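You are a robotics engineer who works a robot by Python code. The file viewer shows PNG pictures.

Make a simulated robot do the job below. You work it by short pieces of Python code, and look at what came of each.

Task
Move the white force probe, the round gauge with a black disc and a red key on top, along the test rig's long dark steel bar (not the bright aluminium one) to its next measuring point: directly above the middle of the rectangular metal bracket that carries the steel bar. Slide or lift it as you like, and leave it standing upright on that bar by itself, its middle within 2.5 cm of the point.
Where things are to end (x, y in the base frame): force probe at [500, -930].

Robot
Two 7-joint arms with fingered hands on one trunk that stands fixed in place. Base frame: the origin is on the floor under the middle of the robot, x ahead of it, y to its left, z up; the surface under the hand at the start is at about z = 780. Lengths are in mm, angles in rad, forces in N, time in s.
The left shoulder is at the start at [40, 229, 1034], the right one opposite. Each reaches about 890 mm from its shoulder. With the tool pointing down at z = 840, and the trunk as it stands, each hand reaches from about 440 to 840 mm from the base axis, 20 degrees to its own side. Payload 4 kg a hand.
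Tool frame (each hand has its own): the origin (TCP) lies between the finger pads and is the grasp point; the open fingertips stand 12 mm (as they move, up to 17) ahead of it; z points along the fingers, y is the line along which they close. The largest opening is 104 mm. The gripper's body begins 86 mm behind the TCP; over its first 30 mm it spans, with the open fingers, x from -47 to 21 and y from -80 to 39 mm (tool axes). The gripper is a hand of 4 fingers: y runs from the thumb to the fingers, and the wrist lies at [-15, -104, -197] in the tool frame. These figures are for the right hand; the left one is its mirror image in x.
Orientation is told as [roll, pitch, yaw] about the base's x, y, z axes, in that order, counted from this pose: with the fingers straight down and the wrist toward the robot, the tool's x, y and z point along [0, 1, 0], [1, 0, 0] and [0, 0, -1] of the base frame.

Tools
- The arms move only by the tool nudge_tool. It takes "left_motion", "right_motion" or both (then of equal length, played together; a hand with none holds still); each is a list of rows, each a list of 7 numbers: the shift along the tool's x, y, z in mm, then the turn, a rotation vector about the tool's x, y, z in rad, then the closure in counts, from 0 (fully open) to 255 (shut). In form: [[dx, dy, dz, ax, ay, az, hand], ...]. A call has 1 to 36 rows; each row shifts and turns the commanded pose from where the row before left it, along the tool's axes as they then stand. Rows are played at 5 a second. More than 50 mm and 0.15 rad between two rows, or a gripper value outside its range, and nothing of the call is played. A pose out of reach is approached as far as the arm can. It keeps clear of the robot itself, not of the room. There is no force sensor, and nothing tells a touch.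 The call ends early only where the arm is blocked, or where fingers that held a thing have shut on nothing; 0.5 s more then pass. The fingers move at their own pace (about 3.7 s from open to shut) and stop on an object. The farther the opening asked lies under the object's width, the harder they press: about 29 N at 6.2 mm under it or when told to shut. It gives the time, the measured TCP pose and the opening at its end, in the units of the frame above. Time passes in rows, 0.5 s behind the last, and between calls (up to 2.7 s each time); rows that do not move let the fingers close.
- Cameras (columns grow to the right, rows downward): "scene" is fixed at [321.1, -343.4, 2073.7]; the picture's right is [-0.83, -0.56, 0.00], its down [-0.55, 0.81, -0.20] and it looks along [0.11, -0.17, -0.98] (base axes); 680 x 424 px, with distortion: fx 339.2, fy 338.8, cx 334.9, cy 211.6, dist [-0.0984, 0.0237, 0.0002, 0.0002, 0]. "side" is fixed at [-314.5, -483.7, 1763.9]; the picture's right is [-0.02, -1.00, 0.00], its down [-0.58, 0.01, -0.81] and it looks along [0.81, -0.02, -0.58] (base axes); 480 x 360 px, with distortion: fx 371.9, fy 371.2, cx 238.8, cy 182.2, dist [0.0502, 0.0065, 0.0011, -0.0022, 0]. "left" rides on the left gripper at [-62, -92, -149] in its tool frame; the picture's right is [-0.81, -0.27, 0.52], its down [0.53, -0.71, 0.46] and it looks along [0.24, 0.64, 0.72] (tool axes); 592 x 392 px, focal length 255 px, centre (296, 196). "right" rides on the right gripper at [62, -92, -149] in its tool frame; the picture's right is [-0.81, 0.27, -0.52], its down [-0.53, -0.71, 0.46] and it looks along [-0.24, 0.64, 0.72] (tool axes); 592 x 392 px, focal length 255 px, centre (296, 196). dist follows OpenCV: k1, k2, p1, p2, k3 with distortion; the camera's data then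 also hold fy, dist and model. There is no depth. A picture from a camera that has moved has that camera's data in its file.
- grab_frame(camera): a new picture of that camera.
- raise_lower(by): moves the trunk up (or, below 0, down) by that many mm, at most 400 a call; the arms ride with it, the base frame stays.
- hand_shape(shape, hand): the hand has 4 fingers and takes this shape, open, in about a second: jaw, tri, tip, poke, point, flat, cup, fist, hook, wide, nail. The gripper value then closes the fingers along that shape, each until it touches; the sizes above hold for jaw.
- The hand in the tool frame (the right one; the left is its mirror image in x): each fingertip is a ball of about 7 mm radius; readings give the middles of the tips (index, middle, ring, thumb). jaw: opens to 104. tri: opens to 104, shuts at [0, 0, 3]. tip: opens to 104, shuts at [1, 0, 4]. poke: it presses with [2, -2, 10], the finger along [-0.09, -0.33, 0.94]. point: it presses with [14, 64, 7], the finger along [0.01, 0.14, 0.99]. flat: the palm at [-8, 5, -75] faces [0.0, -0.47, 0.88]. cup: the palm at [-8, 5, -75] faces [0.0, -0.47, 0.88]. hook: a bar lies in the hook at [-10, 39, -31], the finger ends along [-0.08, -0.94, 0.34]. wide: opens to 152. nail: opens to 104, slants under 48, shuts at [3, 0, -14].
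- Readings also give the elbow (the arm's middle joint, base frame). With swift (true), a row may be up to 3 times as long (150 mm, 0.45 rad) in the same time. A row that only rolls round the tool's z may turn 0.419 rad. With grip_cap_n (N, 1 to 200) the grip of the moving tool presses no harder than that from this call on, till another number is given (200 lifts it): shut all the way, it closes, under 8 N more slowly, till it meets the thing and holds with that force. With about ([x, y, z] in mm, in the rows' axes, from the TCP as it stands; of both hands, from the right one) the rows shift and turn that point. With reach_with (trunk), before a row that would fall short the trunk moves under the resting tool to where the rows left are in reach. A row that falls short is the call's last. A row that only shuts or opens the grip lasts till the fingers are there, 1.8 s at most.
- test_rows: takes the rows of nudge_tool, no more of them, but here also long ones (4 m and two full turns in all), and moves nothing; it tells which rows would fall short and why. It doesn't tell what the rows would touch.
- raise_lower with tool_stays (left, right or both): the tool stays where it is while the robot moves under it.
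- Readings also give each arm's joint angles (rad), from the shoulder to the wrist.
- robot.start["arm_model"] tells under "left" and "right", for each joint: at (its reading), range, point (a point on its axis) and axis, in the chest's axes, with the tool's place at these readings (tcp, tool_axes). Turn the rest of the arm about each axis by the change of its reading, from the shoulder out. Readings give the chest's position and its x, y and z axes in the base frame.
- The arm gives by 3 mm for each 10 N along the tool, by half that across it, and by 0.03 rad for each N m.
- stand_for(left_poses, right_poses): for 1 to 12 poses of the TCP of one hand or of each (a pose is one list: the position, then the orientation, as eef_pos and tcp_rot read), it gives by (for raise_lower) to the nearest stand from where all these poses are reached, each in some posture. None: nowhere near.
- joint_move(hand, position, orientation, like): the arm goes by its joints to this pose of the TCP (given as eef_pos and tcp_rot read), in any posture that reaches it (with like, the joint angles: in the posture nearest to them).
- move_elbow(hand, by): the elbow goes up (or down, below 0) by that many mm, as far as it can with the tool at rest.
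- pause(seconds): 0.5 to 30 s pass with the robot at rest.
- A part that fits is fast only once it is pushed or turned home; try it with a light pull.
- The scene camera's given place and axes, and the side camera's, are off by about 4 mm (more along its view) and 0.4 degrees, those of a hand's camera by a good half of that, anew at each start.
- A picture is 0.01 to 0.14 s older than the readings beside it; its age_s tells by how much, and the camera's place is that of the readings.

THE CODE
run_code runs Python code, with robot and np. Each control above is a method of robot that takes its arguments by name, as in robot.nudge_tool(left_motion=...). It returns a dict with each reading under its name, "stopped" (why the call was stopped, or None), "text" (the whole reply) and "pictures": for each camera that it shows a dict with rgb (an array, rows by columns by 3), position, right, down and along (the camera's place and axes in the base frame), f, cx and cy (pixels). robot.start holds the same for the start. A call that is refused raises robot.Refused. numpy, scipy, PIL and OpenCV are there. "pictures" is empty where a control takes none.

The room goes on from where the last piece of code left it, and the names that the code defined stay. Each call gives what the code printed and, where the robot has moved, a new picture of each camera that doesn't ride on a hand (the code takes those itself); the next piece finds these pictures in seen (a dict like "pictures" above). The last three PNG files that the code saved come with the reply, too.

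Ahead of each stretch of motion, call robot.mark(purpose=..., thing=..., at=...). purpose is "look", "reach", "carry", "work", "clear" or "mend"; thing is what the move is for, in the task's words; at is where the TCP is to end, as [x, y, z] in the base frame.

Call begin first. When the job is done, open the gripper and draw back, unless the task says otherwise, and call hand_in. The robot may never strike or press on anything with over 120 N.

Request:
begin()

```text
The code runs in /workdir/runs/start0.
time: 0.0
left_eef_pos: [381.4, -51.3, 1170.3]
left_tcp_rot: [0.001, 0.0, 0.0]
left_gripper_width: 103.5
left_shape: jaw
left_fingertips: [[-6.0, 57.6, 3.6], [11.2, 59.3, 3.7], [27.7, 59.0, 0.4], [-0.4, -59.5, 1.7]]
left_joint angles: [2.175, 0.131, -1.112, 1.703, 1.574, -2.026, 1.56]
left_elbow: [315.7, 248.6, 1241.8]
right_eef_pos: [369.6, -428.0, 1201.9]
right_tcp_rot: [-0.003, 0.001, 0.002]
right_gripper_width: 103.6
right_shape: jaw
right_fingertips: [[6.0, 57.2, 2.4], [-10.4, 59.6, 4.1], [-27.9, 59.4, 0.0], [0.2, -59.1, 2.1]]
right_joint angles: [0.298, 2.044, 0.485, 1.737, 2.018, -1.578, 0.363]
right_elbow: [15.5, -526.6, 1202.8]
trunk travel left (down, up): [-239.0, 268.0]
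chest position: [13.3, 0.3, 1032.6]
chest axes: [[0.9999, 0.0, -0.0133], [0.0, 1.0, 0.0], [0.0133, 0.0, 0.9999]]
at 0 s; pictures: scene, side
```

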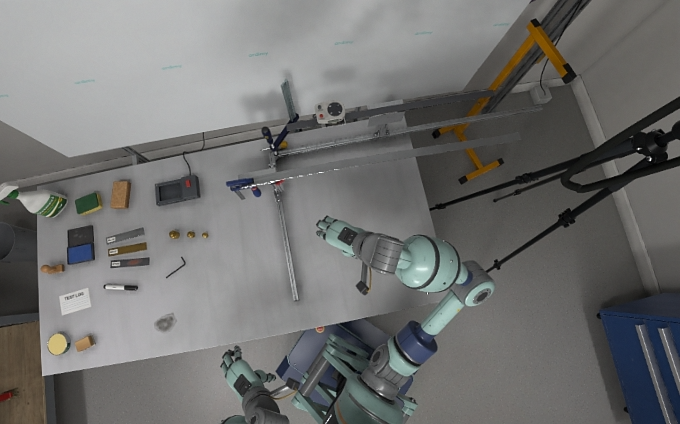

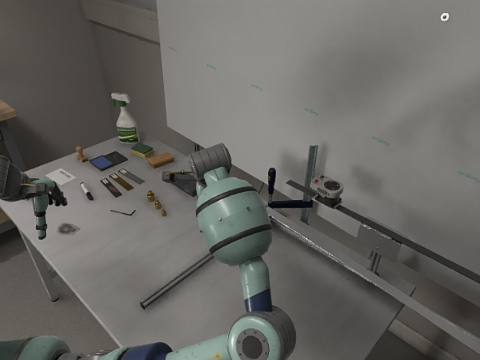

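```python
from PIL import Image
import cv2
print(robot.start.keys())
print(robot.start['text'])
P={}
for c in ['scene','side','right','left']:
    r=robot.grab_frame(camera=c)
    P[c]=r['pictures'][c]
    print(c,{k:v for k,v in P[c].items() if k!='rgb'})
def crop(p,box,s,name):
    im=Image.fromarray(np.asarray(p['rgb']).astype(np.uint8)).crop(box)
    im=im.resize((im.width*s,im.height*s),Image.BICUBIC); im.save(name)
crop(P['scene'],(220,70,460,210),6,'a.png')
crop(P['side'],(250,130,480,330),6,'b.png')
crop(P['right'],(0,0,592,392),2,'c.png')
print(robot.start['arm_model'])
```

```text
dict_keys(['stopped', 'text', 'time', 'left_eef_pos', 'left_tcp_rot', 'left_gripper_width', 'left_shape', 'left_fingertips', 'left_joint angles', 'left_elbow', 'right_eef_pos', 'right_tcp_rot', 'right_gripper_width', 'right_shape', 'right_fingertips', 'right_joint angles', 'right_elbow', 'trunk travel left (down, up)', 'chest position', 'chest axes', 'pictures', 'arm_model'])
time: 0.0
left_eef_pos: [381.4, -51.3, 1170.3]
left_tcp_rot: [0.001, 0.0, 0.0]
left_gripper_width: 103.5
left_shape: jaw
left_fingertips: [[-6.0, 57.6, 3.6], [11.2, 59.3, 3.7], [27.7, 59.0, 0.4], [-0.4, -59.5, 1.7]]
left_joint angles: [2.175, 0.131, -1.112, 1.703, 1.574, -2.026, 1.56]
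left_elbow: [315.7, 248.6, 1241.8]
right_eef_pos: [369.6, -428.0, 1201.9]
right_tcp_rot: [-0.003, 0.001, 0.002]
right_gripper_width: 103.6
right_shape: jaw
right_fingertips: [[6.0, 57.2, 2.4], [-10.4, 59.6, 4.1], [-27.9, 59.4, 0.0], [0.2, -59.1, 2.1]]
right_joint angles: [0.298, 2.044, 0.485, 1.737, 2.018, -1.578, 0.363]
right_elbow: [15.5, -526.6, 1202.8]
trunk travel left (down, up): [-239.0, 268.0]
chest position: [13.3, 0.3, 1032.6]
chest axes: [[0.9999, 0.0, -0.0133], [0.0, 1.0, 0.0], [0.0133, 0.0, 0.9999]]
scene {'position': array([ 321.1, -343.4, 2073.7]), 'right': array([-0.828 , -0.5607,  0.    ]), 'down': array([-0.5489,  0.8106, -0.2042]), 'along': array([ 0.1145, -0.1691, -0.9789]), 'f': 339.2, 'cx': 334.9, 'cy': 211.6, 'fy': 338.8, 'dist': array([-0.0984,  0.0237,  0.0002,  0.0002,  0.    ]), 'model': 'radial', 'age_s': 0.11}
side {'position': array([-314.5, -483.7, 1763.9]), 'right': array([-0.0222, -0.9998,  0.    ]), 'down': array([-0.5822,  0.0129, -0.813 ]), 'along': array([ 0.8128, -0.0181, -0.5823]), 'f': 371.9, 'cx': 238.8, 'cy': 182.2, 'fy': 371.2, 'dist': array([ 0.0502,  0.0065,  0.0011, -0.0022,  0.    ]), 'model': 'radial', 'age_s': 0.077}
right {'position': array([ 277.8, -366.9, 1350.5]), 'right': array([ 0.276 , -0.8087,  0.5195]), 'down': array([-0.7131, -0.5347, -0.4534]), 'along': array([ 0.6445, -0.2453, -0.7243]), 'f': 255.2, 'cx': 296.0, 'cy': 196.0, 'age_s': 0.042}
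left {'position': array([ 288.2, -113.9, 1318.5]), 'right': array([-0.2744, -0.8103, -0.5178]), 'down': array([-0.714 ,  0.5323, -0.4548]), 'along': array([ 0.6442,  0.2449, -0.7246]), 'f': 255.2, 'cx': 296.0, 'cy': 196.0, 'age_s': 0.033}
{'left': {'at': [2.17538, 0.13038, -1.11195, 1.70274, 1.57499, -2.0265, 1.5605], 'range': [[-1.15192, 2.96706], [-0.40143, 2.56563], [-2.56563, 2.56563], [0.03491, 2.51327], [-2.86234, 2.86234], [-2.00713, 2.00713], [-3.00197, 3.00197]], 'point': [[26.3, 158.0, 0.7], [26.3, 228.9, 0.7], [109.8, 242.4, 60.1], [299.8, 246.7, 211.6], [296.6, 156.4, 265.9], [239.5, -36.4, 340.8], [273.7, -36.3, 297.8]], 'axis': [[0.0, -1.0, 0.0], [-0.5792, 0.0, 0.8152], [-0.8082, -0.13, -0.5743], [0.5663, -0.4391, -0.6975], [0.2664, 0.8983, -0.3493], [-0.7824, -0.0101, -0.6227], [-0.6227, -0.001, 0.7824]], 'slides': [False, False, False, False, False, False, False], 'tcp': [349.1, -51.1, 146.4], 'tool_axes': [[-0.0004, 1.0, 0.0009], [0.9996, 0.0004, 0.0265], [0.0265, 0.0009, -0.9996]]}, 'right': {'at': [0.29932, 2.04361, 0.48555, 1.73573, 2.0183, -1.57778, 0.36216], 'range': [[-1.15192, 2.96706], [-0.40143, 2.56563], [-2.56563, 2.56563], [0.03491, 2.51327], [-2.86234, 2.86234], [-2.00713, 2.00713], [-3.00197, 3.00197]], 'point': [[26.3, -157.9, 0.7], [26.3, -228.9, 0.7], [11.8, -320.9, 45.5], [-0.3, -529.1, 170.3], [72.5, -518.9, 245.9], [228.5, -442.5, 371.9], [262.7, -442.6, 328.8]], 'axis': [[0.0, -1.0, 0.0], [-0.9515, 0.0, -0.3075], [-0.14, -0.8903, 0.4333], [-0.6862, 0.4027, 0.6058], [0.7271, 0.3558, 0.5871], [0.2781, -0.9346, 0.222], [0.6225, -0.0007, -0.7826]], 'slides': [False, False, False, False, False, False, False], 'tcp': [338.0, -427.7, 177.4], 'tool_axes': [[-0.0008, 1.0, -0.0015], [0.9997, 0.0009, 0.0262], [0.0262, -0.0015, -0.9997]]}}
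at 0 s; pictures: a.png, b.png, c.png
```

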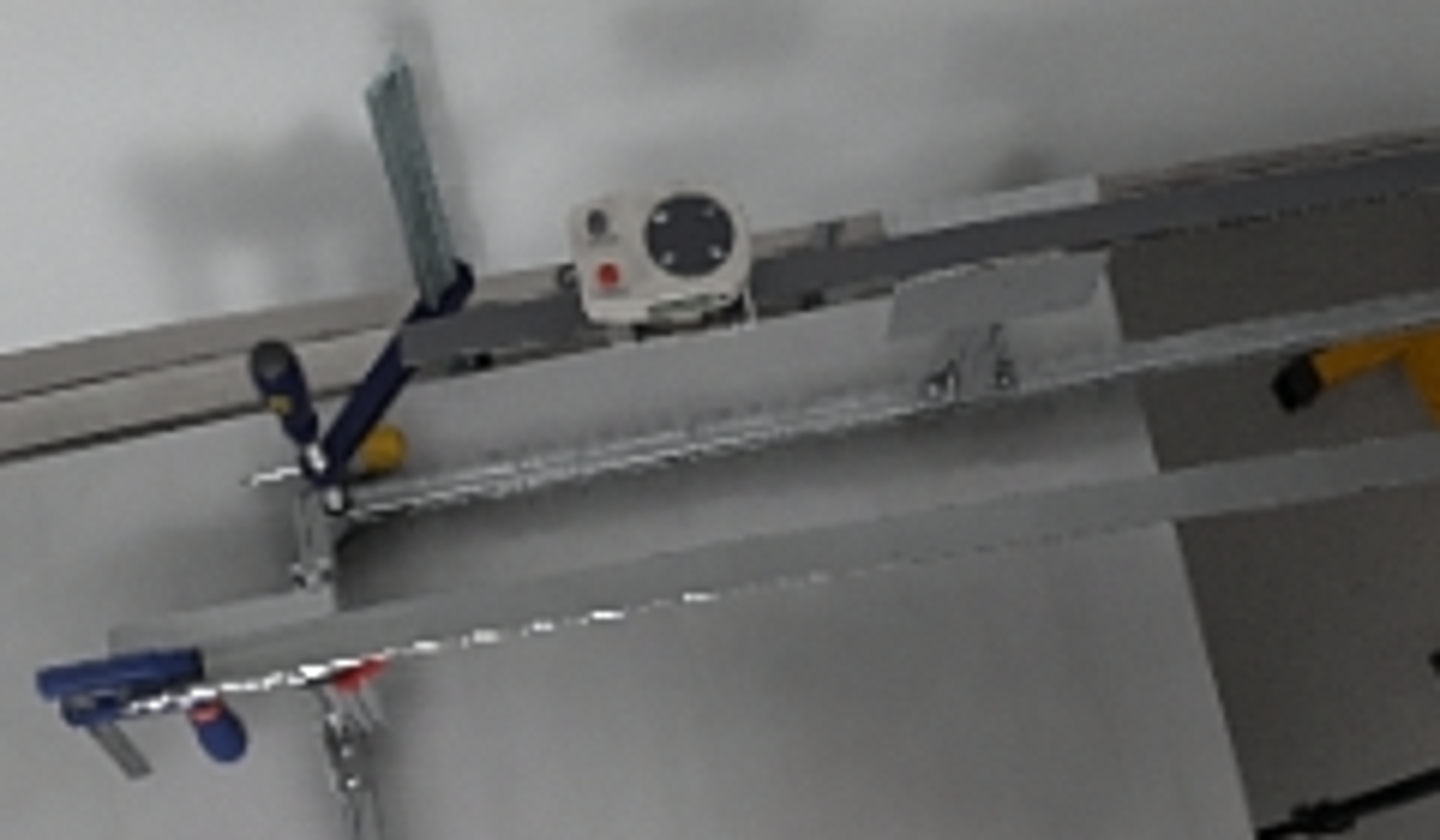

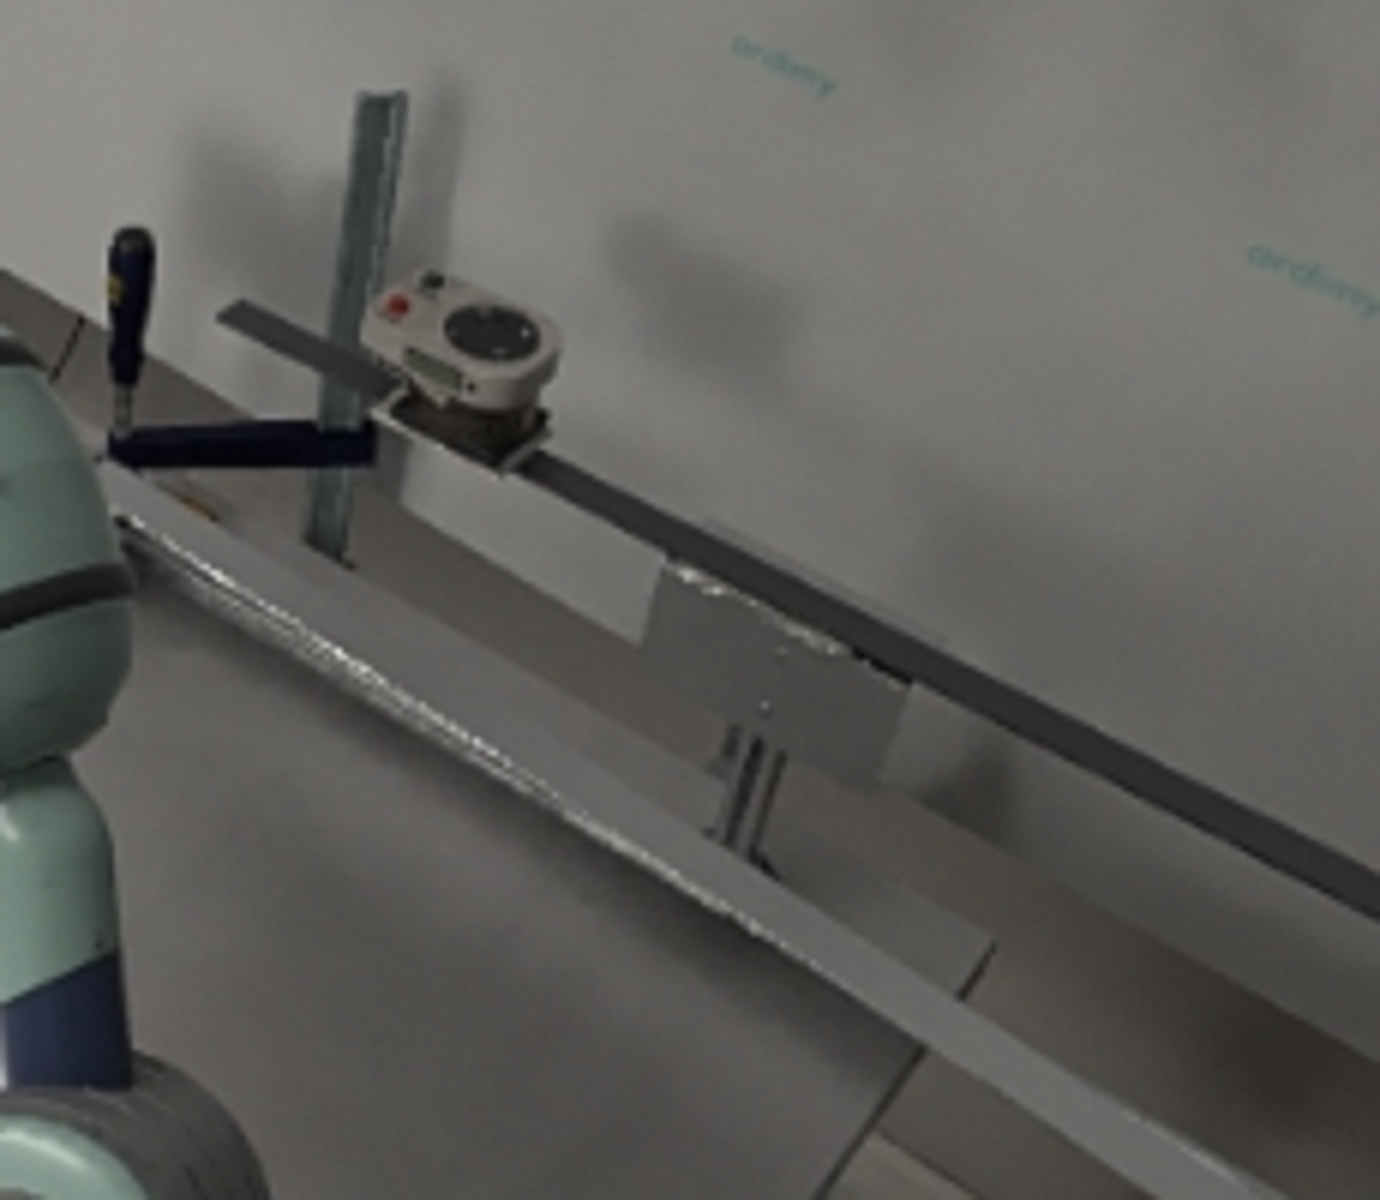

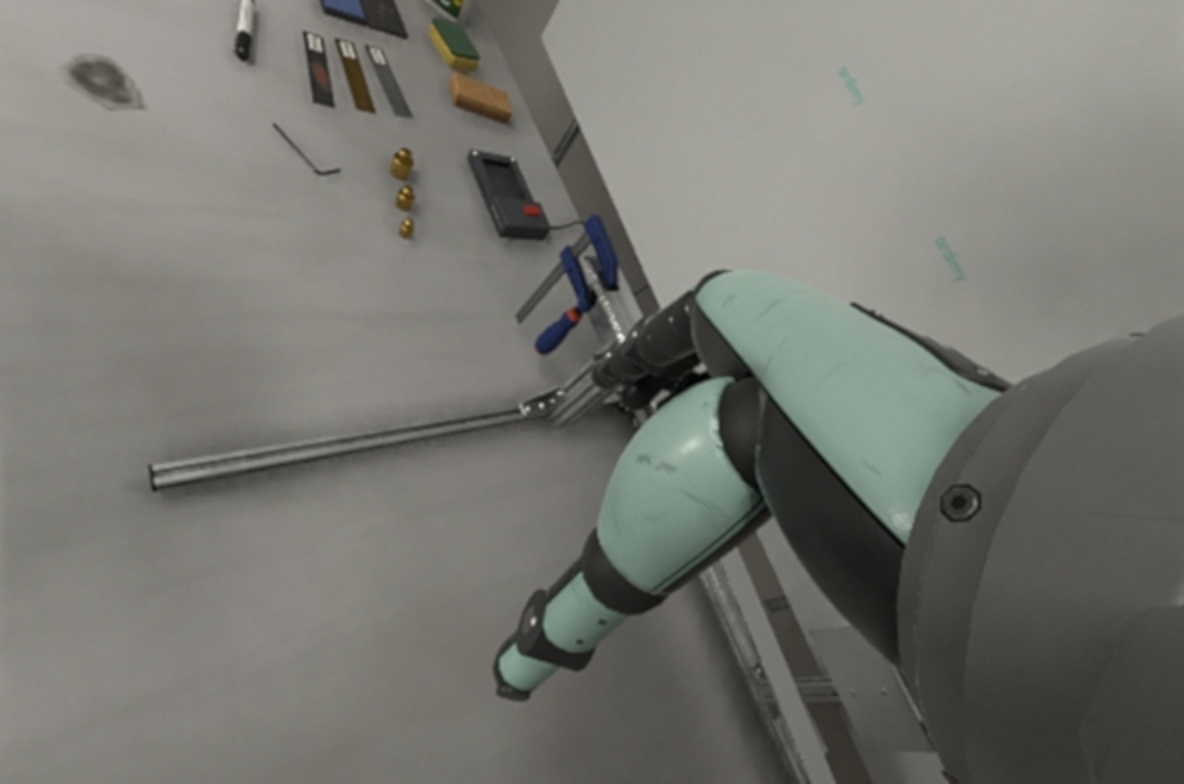

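```python
def avg(c,n=8):
    ps=[robot.grab_frame(camera=c)['pictures'][c] for i in range(n)]
    p=dict(ps[-1]); p['rgb']=np.mean([np.asarray(q['rgb'],float) for q in ps],0); return p
for c in ['scene','side','right','left']: P[c]=avg(c)
def crop(p,box,s,name,gain=1.0,pts=None):
    a=np.clip(np.asarray(p['rgb'],float)*gain,0,255).astype(np.uint8)
    im=Image.fromarray(a).crop(box)
    im=im.resize((im.width*s,im.height*s),Image.LANCZOS)
    a=np.array(im)
    if pts is not None:
        for q in pts:
            u,v=proj(p,q); cv2.circle(a,(int((u-box[0]+.5)*s),int((v-box[1]+.5)*s)),3,(0,255,0),-1)
    Image.fromarray(a).save(name)
def KD(p):
    return np.array([[p['f'],0,p['cx']],[0,p.get('fy',p['f']),p['cy']],[0,0,1.]]), np.array(p.get('dist',np.zeros(5)),float)
def RC(p): return np.array([p['right'],p['down'],p['along']])
def ray(p,uv):
    K,D=KD(p); x=cv2.undistortPoints(np.array([[uv]],float),K,D)[0,0]
    d=RC(p).T@np.array([x[0],x[1],1]); return np.array(p['position'],float),d/np.linalg.norm(d)
def proj(p,X):
    K,D=KD(p); c=RC(p)@(np.array(X,float)-p['position'])
    return cv2.projectPoints(c.reshape(1,1,3),np.zeros(3),np.zeros(3),K,D)[0][0,0]
def tri(*obs):
    A=np.zeros((3,3));b=np.zeros(3);R=[]
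    for p,uv in obs:
        o,d=ray(p,uv);M=np.eye(3)-np.outer(d,d);A+=M;b+=M@o;R.append((o,M))
    X=np.linalg.solve(A,b); return X.round(1),[round(float(np.linalg.norm(M@(X-o))),1) for o,M in R]
def atz(p,uv,z):
    o,d=ray(p,uv); return (o+d*(z-o[2])/d[2]).round(1)
crop(P['scene'],(300,90,360,140),18,'a.png',1.4)
crop(P['side'],(300,165,360,220),18,'b.png',1.6)
crop(P['left'],(0,0,592,392),2,'c.png')
```

```text
at 0 s; pictures: a.png, b.png, c.png
```

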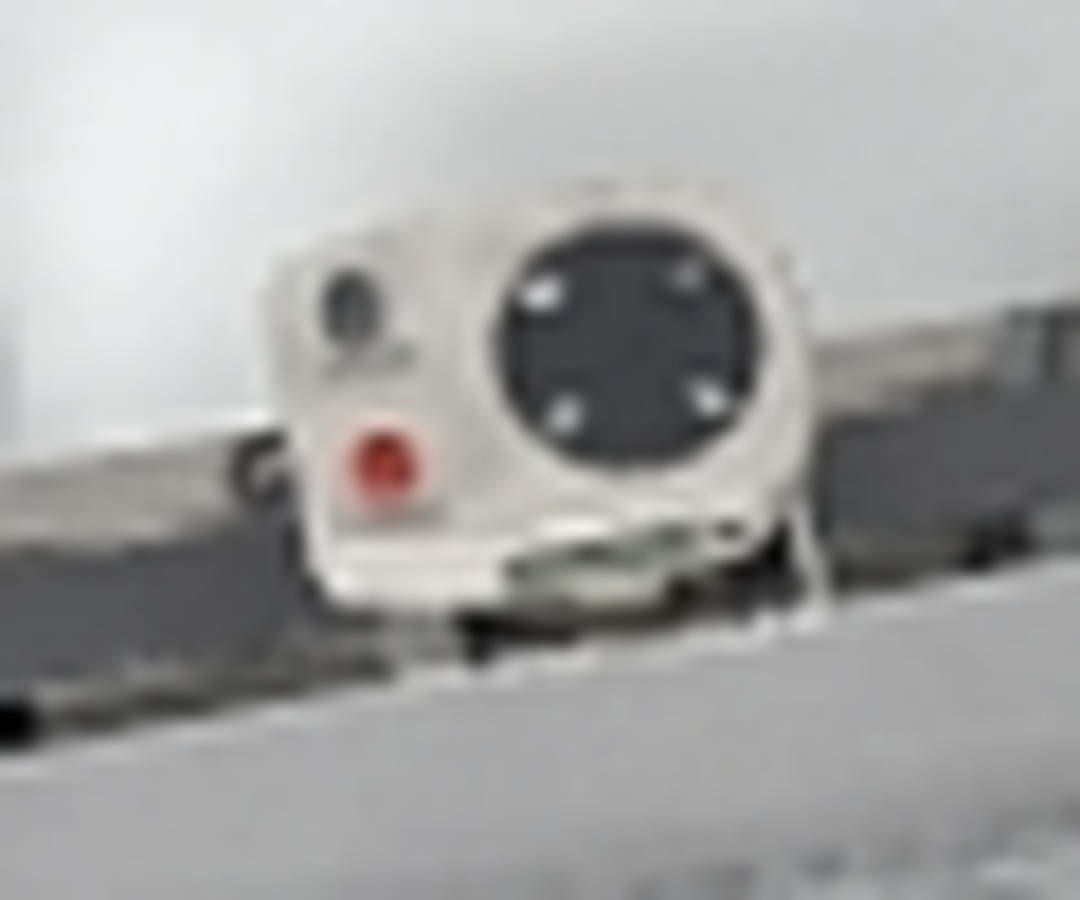

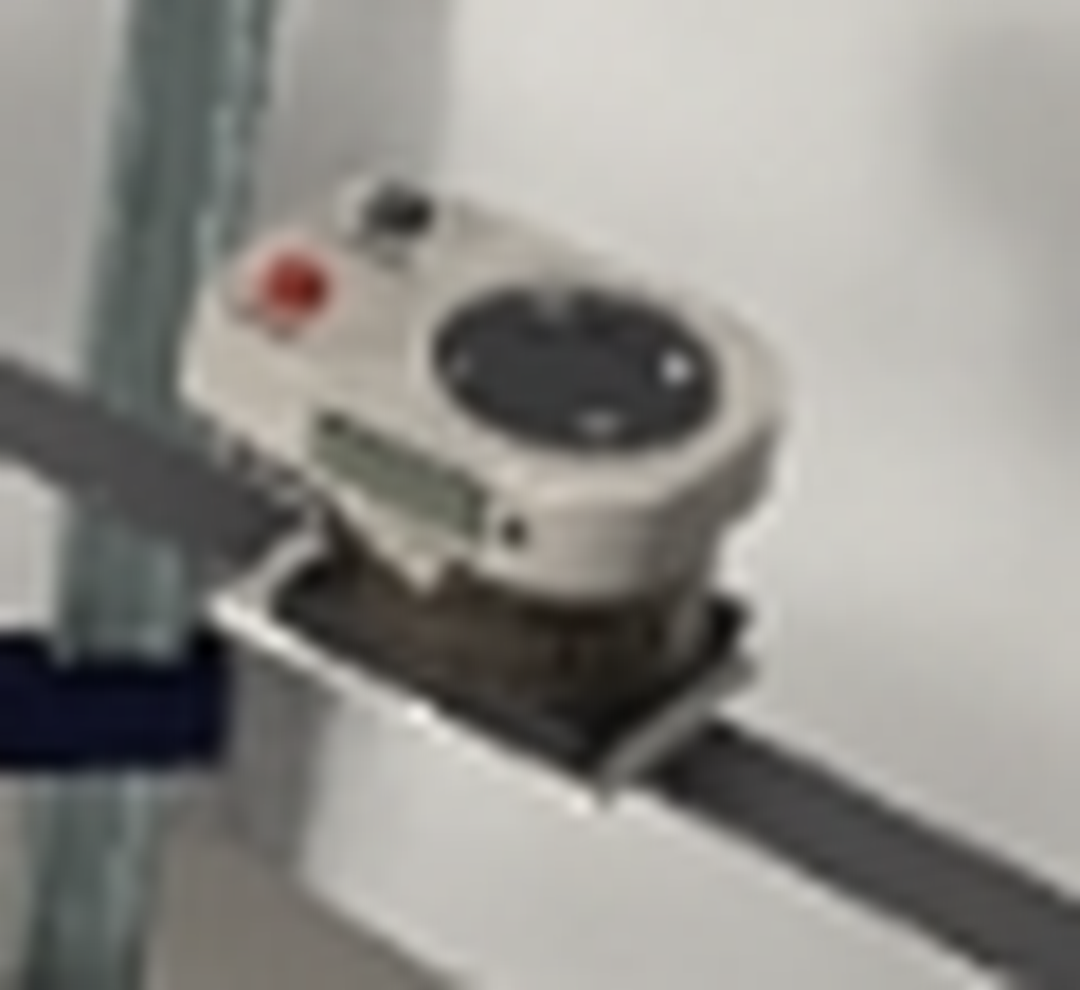

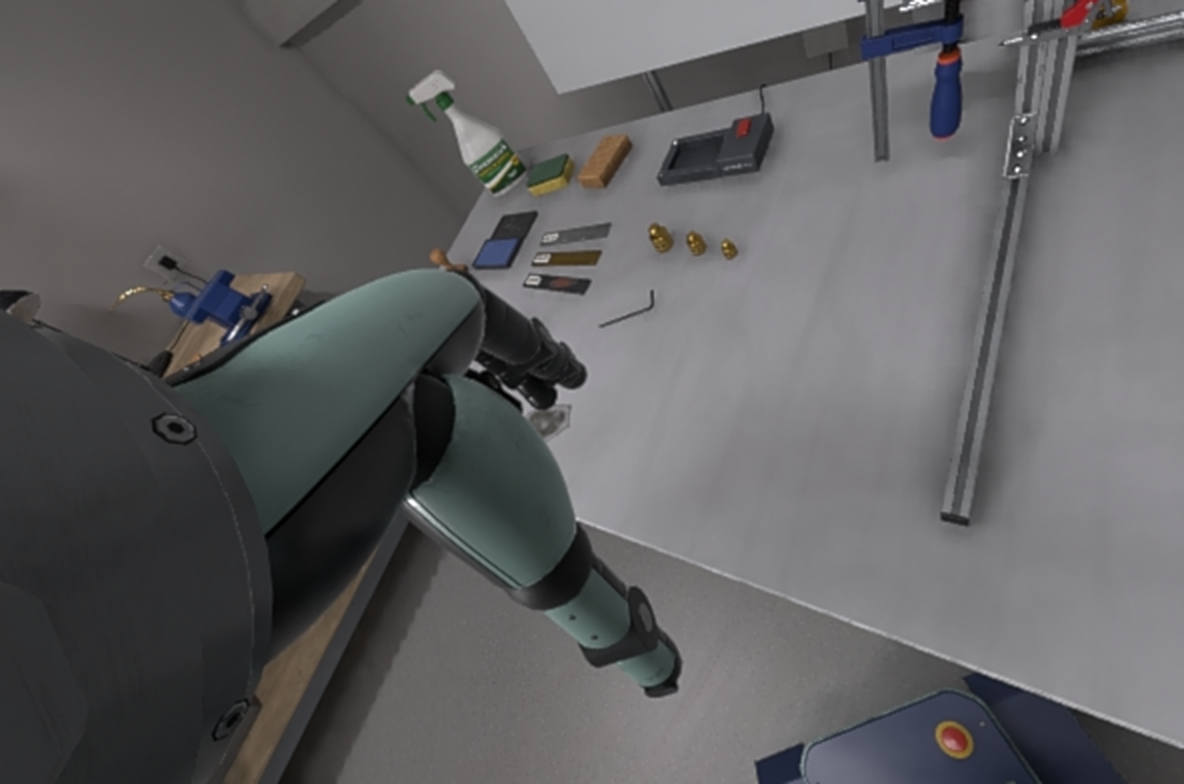

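```python
S=P['scene'];D=P['side']
def s18(x,y): return (300+x/18-.5,90+y/18-.5)
def d18(x,y): return (300+x/18-.5,165+y/18-.5)
def s6(x,y): return (220+x/6-.5,70+y/6-.5)
def d6(x,y): return (250+x/6-.5,130+y/6-.5)
for n,a,b in [('disc',s18(628,345),d18(575,367)),('red',s18(384,465),d18(294,287)),('blackkey',s18(351,308),d18(398,210)),
 ('foot front right',s18(822,615),d18(600,795)),
 ('bar end near',s6(405,365),d6(218,320)),('bar end far',s6(402,328),d6(243,298)),
 ('clamp top',s6(385,75),d6(382,95)),('handle top',s6(270,355),d6(132,235)),
 ('bracket FL',s6(897,283),d6(668,560)),('bracket FR',s6(1108,252),d6(915,685)),
 ('bracket BL',s6(885,210),d6(708,518)),('bracket BR',s6(1098,177),d6(947,637)),
 ('display', s18(605,555),d18(400,475))]:
    print(n,tri((S,a),(D,b)))
crop(S,(340,85,430,150),14,'a.png',1.5)
crop(D,(340,200,430,290),12,'b.png',1.8)
crop(S,(0,0,680,424),2,'c.png',1.3)
```

```text
disc (array([ 631.8, -798.6, 1071.2]), [0.7, 0.7])
red (array([ 654. , -753.2, 1073.5]), [0.8, 0.8])
blackkey (array([ 676.7, -775.9, 1073.9]), [0.4, 0.4])
foot front right (array([ 588.9, -801.5, 1008.8]), [0.1, 0.1])
bar end near (array([ 742.2, -672.4, 1001.5]), [0.0, 0.0])
bar end far (array([ 754.5, -688.1, 1008.3]), [0.1, 0.1])
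clamp top (array([ 806.3, -767.6, 1114.9]), [0.4, 0.4])
handle top (array([ 800.3, -627.3, 1023.8]), [1.0, 1.0])
bracket FL (array([ 539.2, -878.3,  992.2]), [0.5, 0.5])
bracket FR (array([ 447.8, -967.5,  992.4]), [2.2, 2.2])
bracket BL (array([ 569.8, -910.1,  994.8]), [2.0, 2.0])
bracket BR (array([ 477.5, -998. ,  997.2]), [2.6, 2.6])
display (array([ 614.8, -765.9, 1060.8]), [0.9, 0.9])
at 0 s; pictures: a.png, b.png, c.png
```

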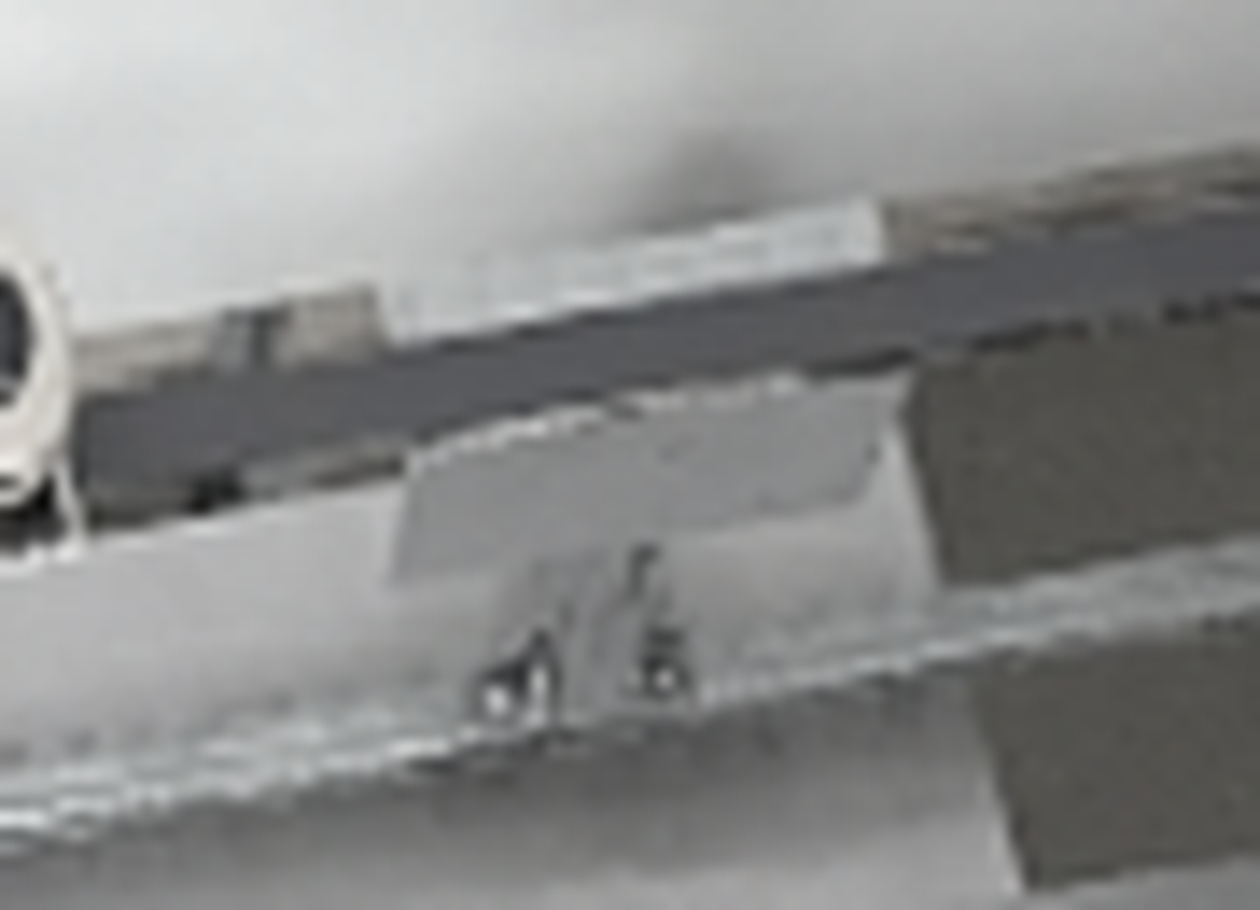

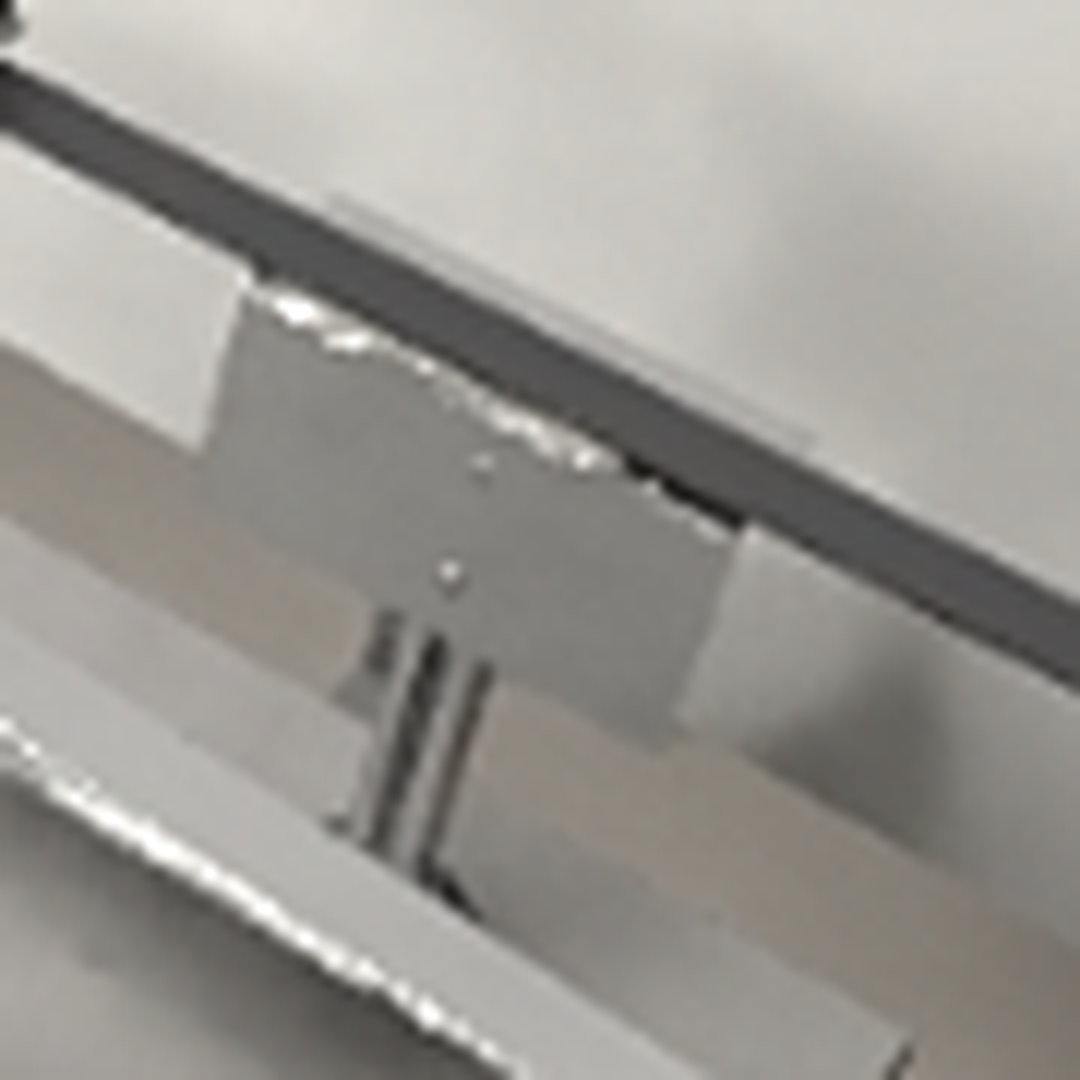

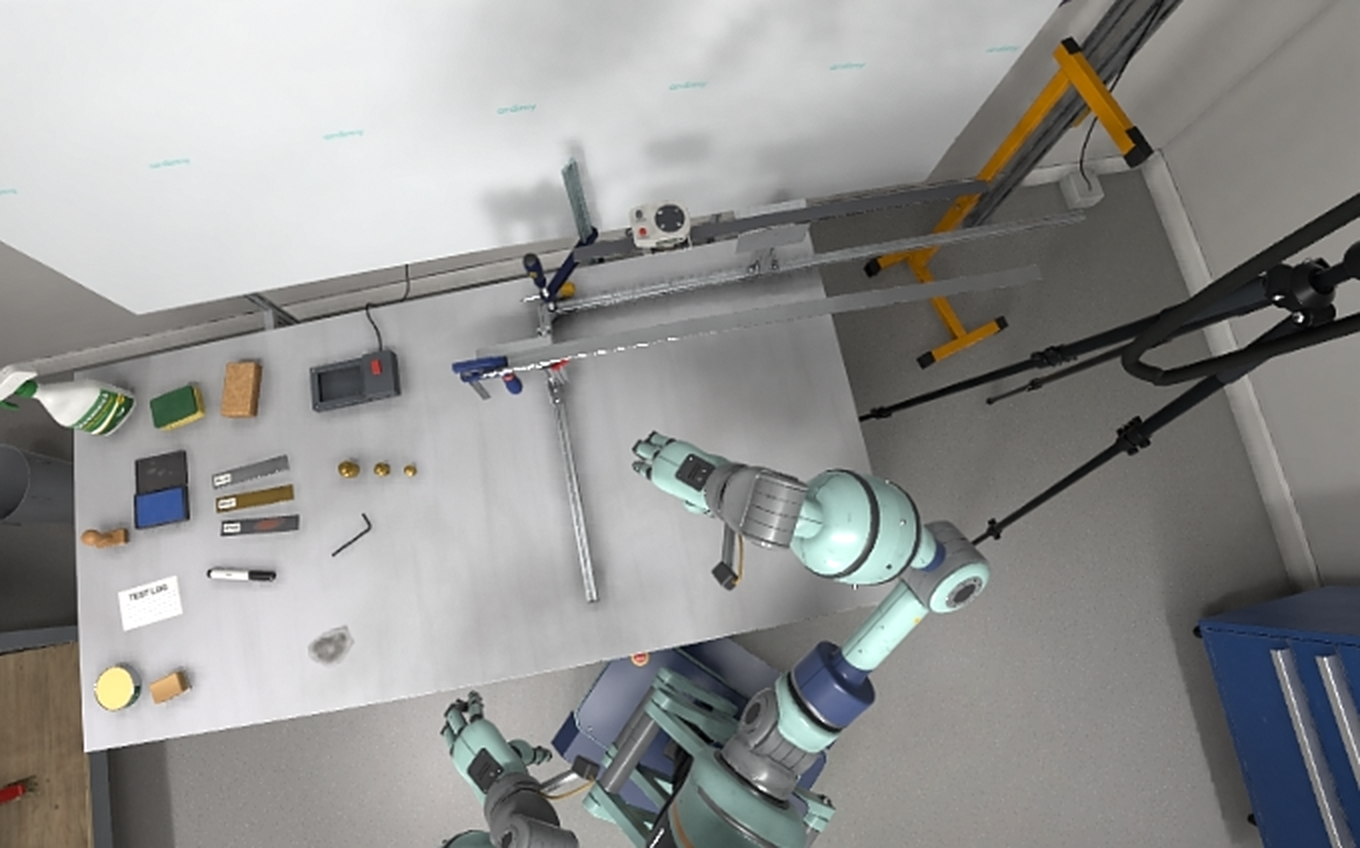

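```python
def s14(x,y): return (340+x/14-.5,85+y/14-.5)
def d12(x,y): return (340+x/12-.5,200+y/12-.5)
for z in [1003]:
    print('scene far edge',[atz(S,uv,z) for uv in [s6(402,328),s14(100,392),s14(600,313),s14(1200,212)]])
    print('scene near edge',[atz(S,uv,z) for uv in [s6(405,365),s14(100,492),s14(600,400),s14(1200,298),(494,94.5)]])
    print('side far edge',[atz(D,uv,z) for uv in [d6(243,298),d12(0,58),d12(540,325),d12(1080,597),d6(1380,872)]])
    print('side near edge',[atz(D,uv,z) for uv in [d6(218,320),d12(0,133),d12(1080,693),d6(1380,922)]])
# wall logos
crop(D,(150,0,480,220),4,'a.png',1.5)
logS=[(84.5,81.5),(171.5,67),(258,54),(343.5,43),(423.5,33.5),(501,24.5)]
logD=[(174,49),(211,67),(256,87),(311,111),(381,141),(469,176)]
for i,a in enumerate(logS):
    for j,b in enumerate(logD):
        X,e=tri((S,a),(D,b))
        if e[0]<12: print(i,j,X,e)
# orthographic rectification in rig frame
def rect(p,z,c,ang,half=(150,100),s=4,gain=1.4):
    u=np.array([np.cos(ang),np.sin(ang),0]); n=np.array([-u[1],u[0],0])
    gx,gy=np.meshgrid(np.arange(-half[0],half[0],1/s),-np.arange(-half[1],half[1],1/s))
    X=np.array([c[0],c[1],z])+gx[...,None]*u+gy[...,None]*n
    K,Dd=KD(p); cc=(X-p['position'])@RC(p).T
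    uv=cv2.projectPoints(cc.reshape(-1,1,3),np.zeros(3),np.zeros(3),K,Dd)[0].reshape(gx.shape+(2,)).astype(np.float32)
    a=cv2.remap(np.clip(np.asarray(p['rgb'],float)*gain,0,255).astype(np.uint8),uv[...,0],uv[...,1],cv2.INTER_CUBIC)
    o=a.copy()
    for k in range(-half[0]//20*20,half[0],20): cv2.line(o,((k+half[0])*s,0),((k+half[0])*s,9999),(0,255,0) if k else (255,0,0),1)
    for k in range(-half[1]//20*20,half[1],20): cv2.line(o,(0,(k+half[1])*s),(9999,(k+half[1])*s),(0,255,0) if k else (255,0,0),1)
    return cv2.addWeighted(a,.7,o,.3,0)
ang=np.radians(224)
Image.fromarray(np.vstack([np.hstack([rect(p,z,(631.8,-798.6),ang,(100,80),4) for p in (S,D)]) for z in (1070,1006)])).save('b.png')
```

```text
scene far edge [array([ 756.7, -689.7, 1003. ]), array([ 609.6, -842.1, 1003. ]), array([ 518.9, -930.7, 1003. ]), array([  409.1, -1041.8,  1003. ])]
scene near edge [array([ 741.6, -672. , 1003. ]), array([ 594.5, -819.4, 1003. ]), array([ 506.1, -910.3, 1003. ]), array([  396.9, -1020.8,  1003. ]), array([  213.9, -1206.8,  1003. ])]
side far edge [array([ 762.1, -689.7, 1003. ]), array([ 617.3, -830.6, 1003. ]), array([ 509.7, -938.8, 1003. ]), array([  416. , -1030.5,  1003. ]), array([  326. , -1116.4,  1003. ])]
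side near edge [array([ 740.2, -672.1, 1003. ]), array([ 586.1, -822.9, 1003. ]), array([  386.5, -1017.4,  1003. ]), array([  299.7, -1101.8,  1003. ])]
0 1 [1239.3 -400.4 1246. ] [2.0, 2.0]
1 2 [1057.1 -579.8 1229.4] [0.5, 0.5]
2 3 [ 879.5 -761.4 1209.9] [0.6, 0.6]
3 4 [ 698.6 -948.9 1188.9] [1.3, 1.3]
4 5 [  516.1 -1127.8  1180. ] [0.3, 0.3]
at 0 s; pictures: a.png, b.png
```

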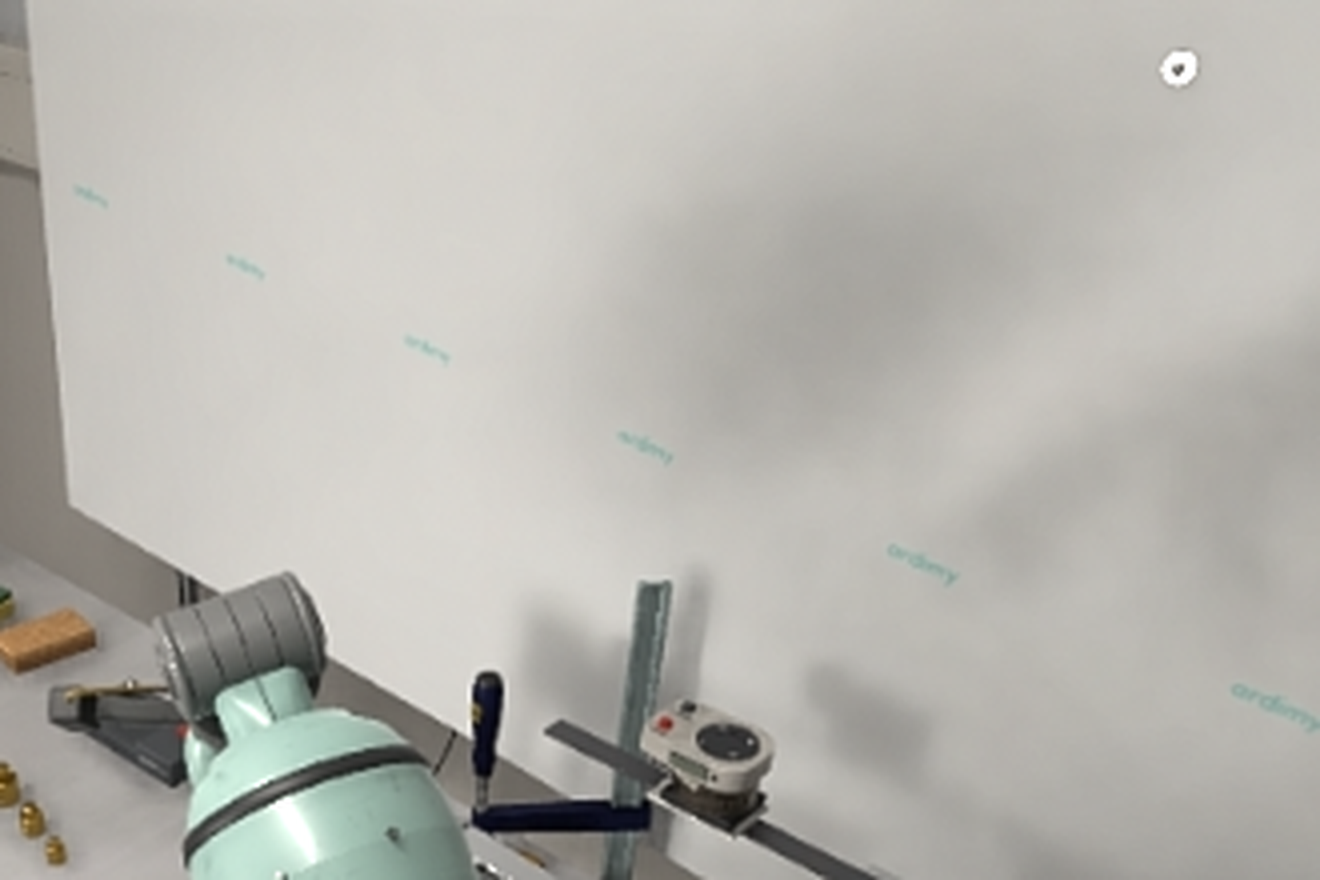

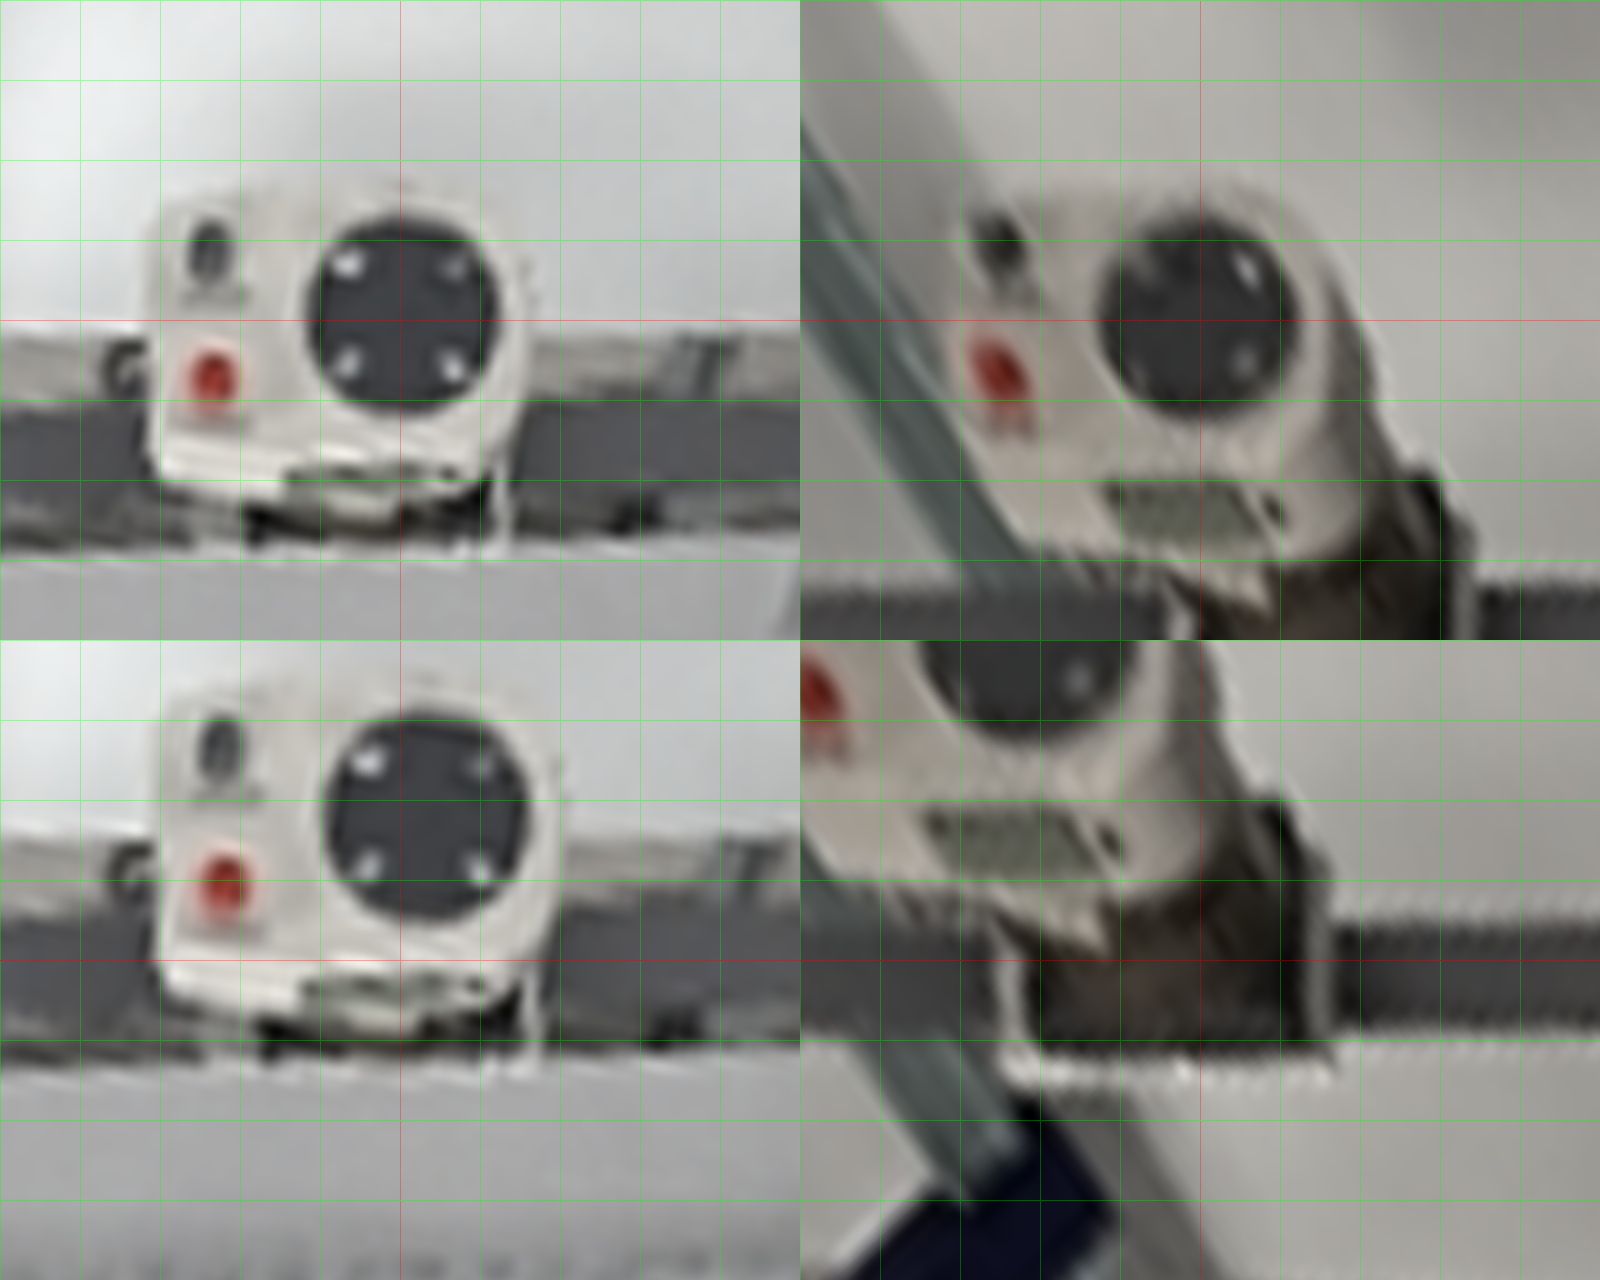

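```python
from scipy.spatial.transform import Rotation as Rot
U=np.array([-1,-1,0])/2**.5; N=np.array([1,-1,0])/2**.5; Z=np.array([0,0,1.])
def rig(X): X=np.array(X,float); return np.array([X@U,X@N,X[2]]).round(1)
def base(r): return r[0]*U+r[1]*N+r[2]*Z
for z in [880,920,960,1000,1040]:
    print(z,'scene far/near',rig(atz(S,s6(700,545),z)),rig(atz(S,s6(700,597),z)),'side far/near',rig(atz(D,d6(900,955),z)),rig(atz(D,d6(730,915),z)))
print('panel corner',rig(tri((S,(67.5,156.5)),(D,(167,125.5)))[0]))
print('blue clamp handle end',rig(tri((S,s6(228,750)),(P['right'],(271,174)),(P['left'],(472,67)))[0]))
print('blue clamp top',rig(tri((S,s6(195,660)),(P['right'],(305,141)))[0]))
R0=np.array([[0,1,0],[1,0,0],[0,0,-1.]]).T
def rpy(R): return Rot.from_matrix(R@R0.T).as_euler('xyz')
def Rof(e): return Rot.from_euler('xyz',e).as_matrix()@R0
def side_R(a,p):
    a=np.radians(a);p=np.radians(p)
    y=np.cos(a)*U+np.sin(a)*N; h=np.cos(a)*N-np.sin(a)*U
    z=np.cos(p)*h-np.sin(p)*Z
    return np.array([np.cross(y,z),y,z]).T
def top_R(t):
    t=np.radians(t); y=np.cos(t)*N+np.sin(t)*Z; z=np.sin(t)*N-np.cos(t)*Z
    return np.array([np.cross(y,z),y,z]).T
A=base([103,1008,1059]);B=base([296,1008,1059])
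for t in [0,10,20,30,40]:
    R=top_R(t); r=robot.stand_for(right_poses=[list(A)+list(rpy(R)),list(B)+list(rpy(R))]); print('top',t,r['text'][:200])
for a in [0,15,28]:
  for p in [0,15,30,45]:
    R=side_R(a,p); r=robot.stand_for(right_poses=[list(A)+list(rpy(R)),list(B)+list(rpy(R))]); print('side',a,p,rpy(R).round(2),r['text'][:200])
```

```text
880 scene far/near [104.4 905.1 880. ] [ 97.9 871.7 880. ] side far/near [413.  950.7 880. ] [343.5 916.  880. ]
920 scene far/near [101.4 890.5 920. ] [ 95.2 858.3 920. ] side far/near [419.9 913.2 920. ] [353.6 879.9 920. ]
960 scene far/near [ 98.4 876.  960. ] [ 92.4 844.8 960. ] side far/near [426.7 875.5 960. ] [363.5 843.9 960. ]
1000 scene far/near [  95.5  861.4 1000. ] [  89.6  831.3 1000. ] side far/near [ 433.6  837.9 1000. ] [ 373.6  807.9 1000. ]
1040 scene far/near [  92.5  846.8 1040. ] [  86.9  817.9 1040. ] side far/near [ 440.4  800.3 1040. ] [ 383.5  771.9 1040. ]
panel corner [-962.2 1155.6  846.3]
blue clamp handle end [-213.1  845.8  836.7]
blue clamp top [-193.4  844.2 1007. ]
top 0 by: None
top 10 by: None
top 20 by: None
top 30 by: None
top 40 by: None
side 0 0 [ 1.57  0.   -2.36] by: None
side 0 15 [ 1.31  0.   -2.36] by: None
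side 0 30 [ 1.05  0.   -2.36] by: None
side 0 45 [ 0.79  0.   -2.36] by: None
side 15 0 [ 1.57  0.   -2.09] by: 0.0
side 15 15 [ 1.31  0.   -2.09] by: 0.0
side 15 30 [ 1.05  0.   -2.09] by: 100.0
side 15 45 [ 0.79  0.   -2.09] by: None
side 28 0 [ 1.57 -0.   -1.87] by: 0.0
side 28 15 [ 1.31  0.   -1.87] by: 0.0
side 28 30 [ 1.05  0.   -1.87] by: None
side 28 45 [ 0.79  0.   -1.87] by: None
at 0 s; pictures: scene, side
```

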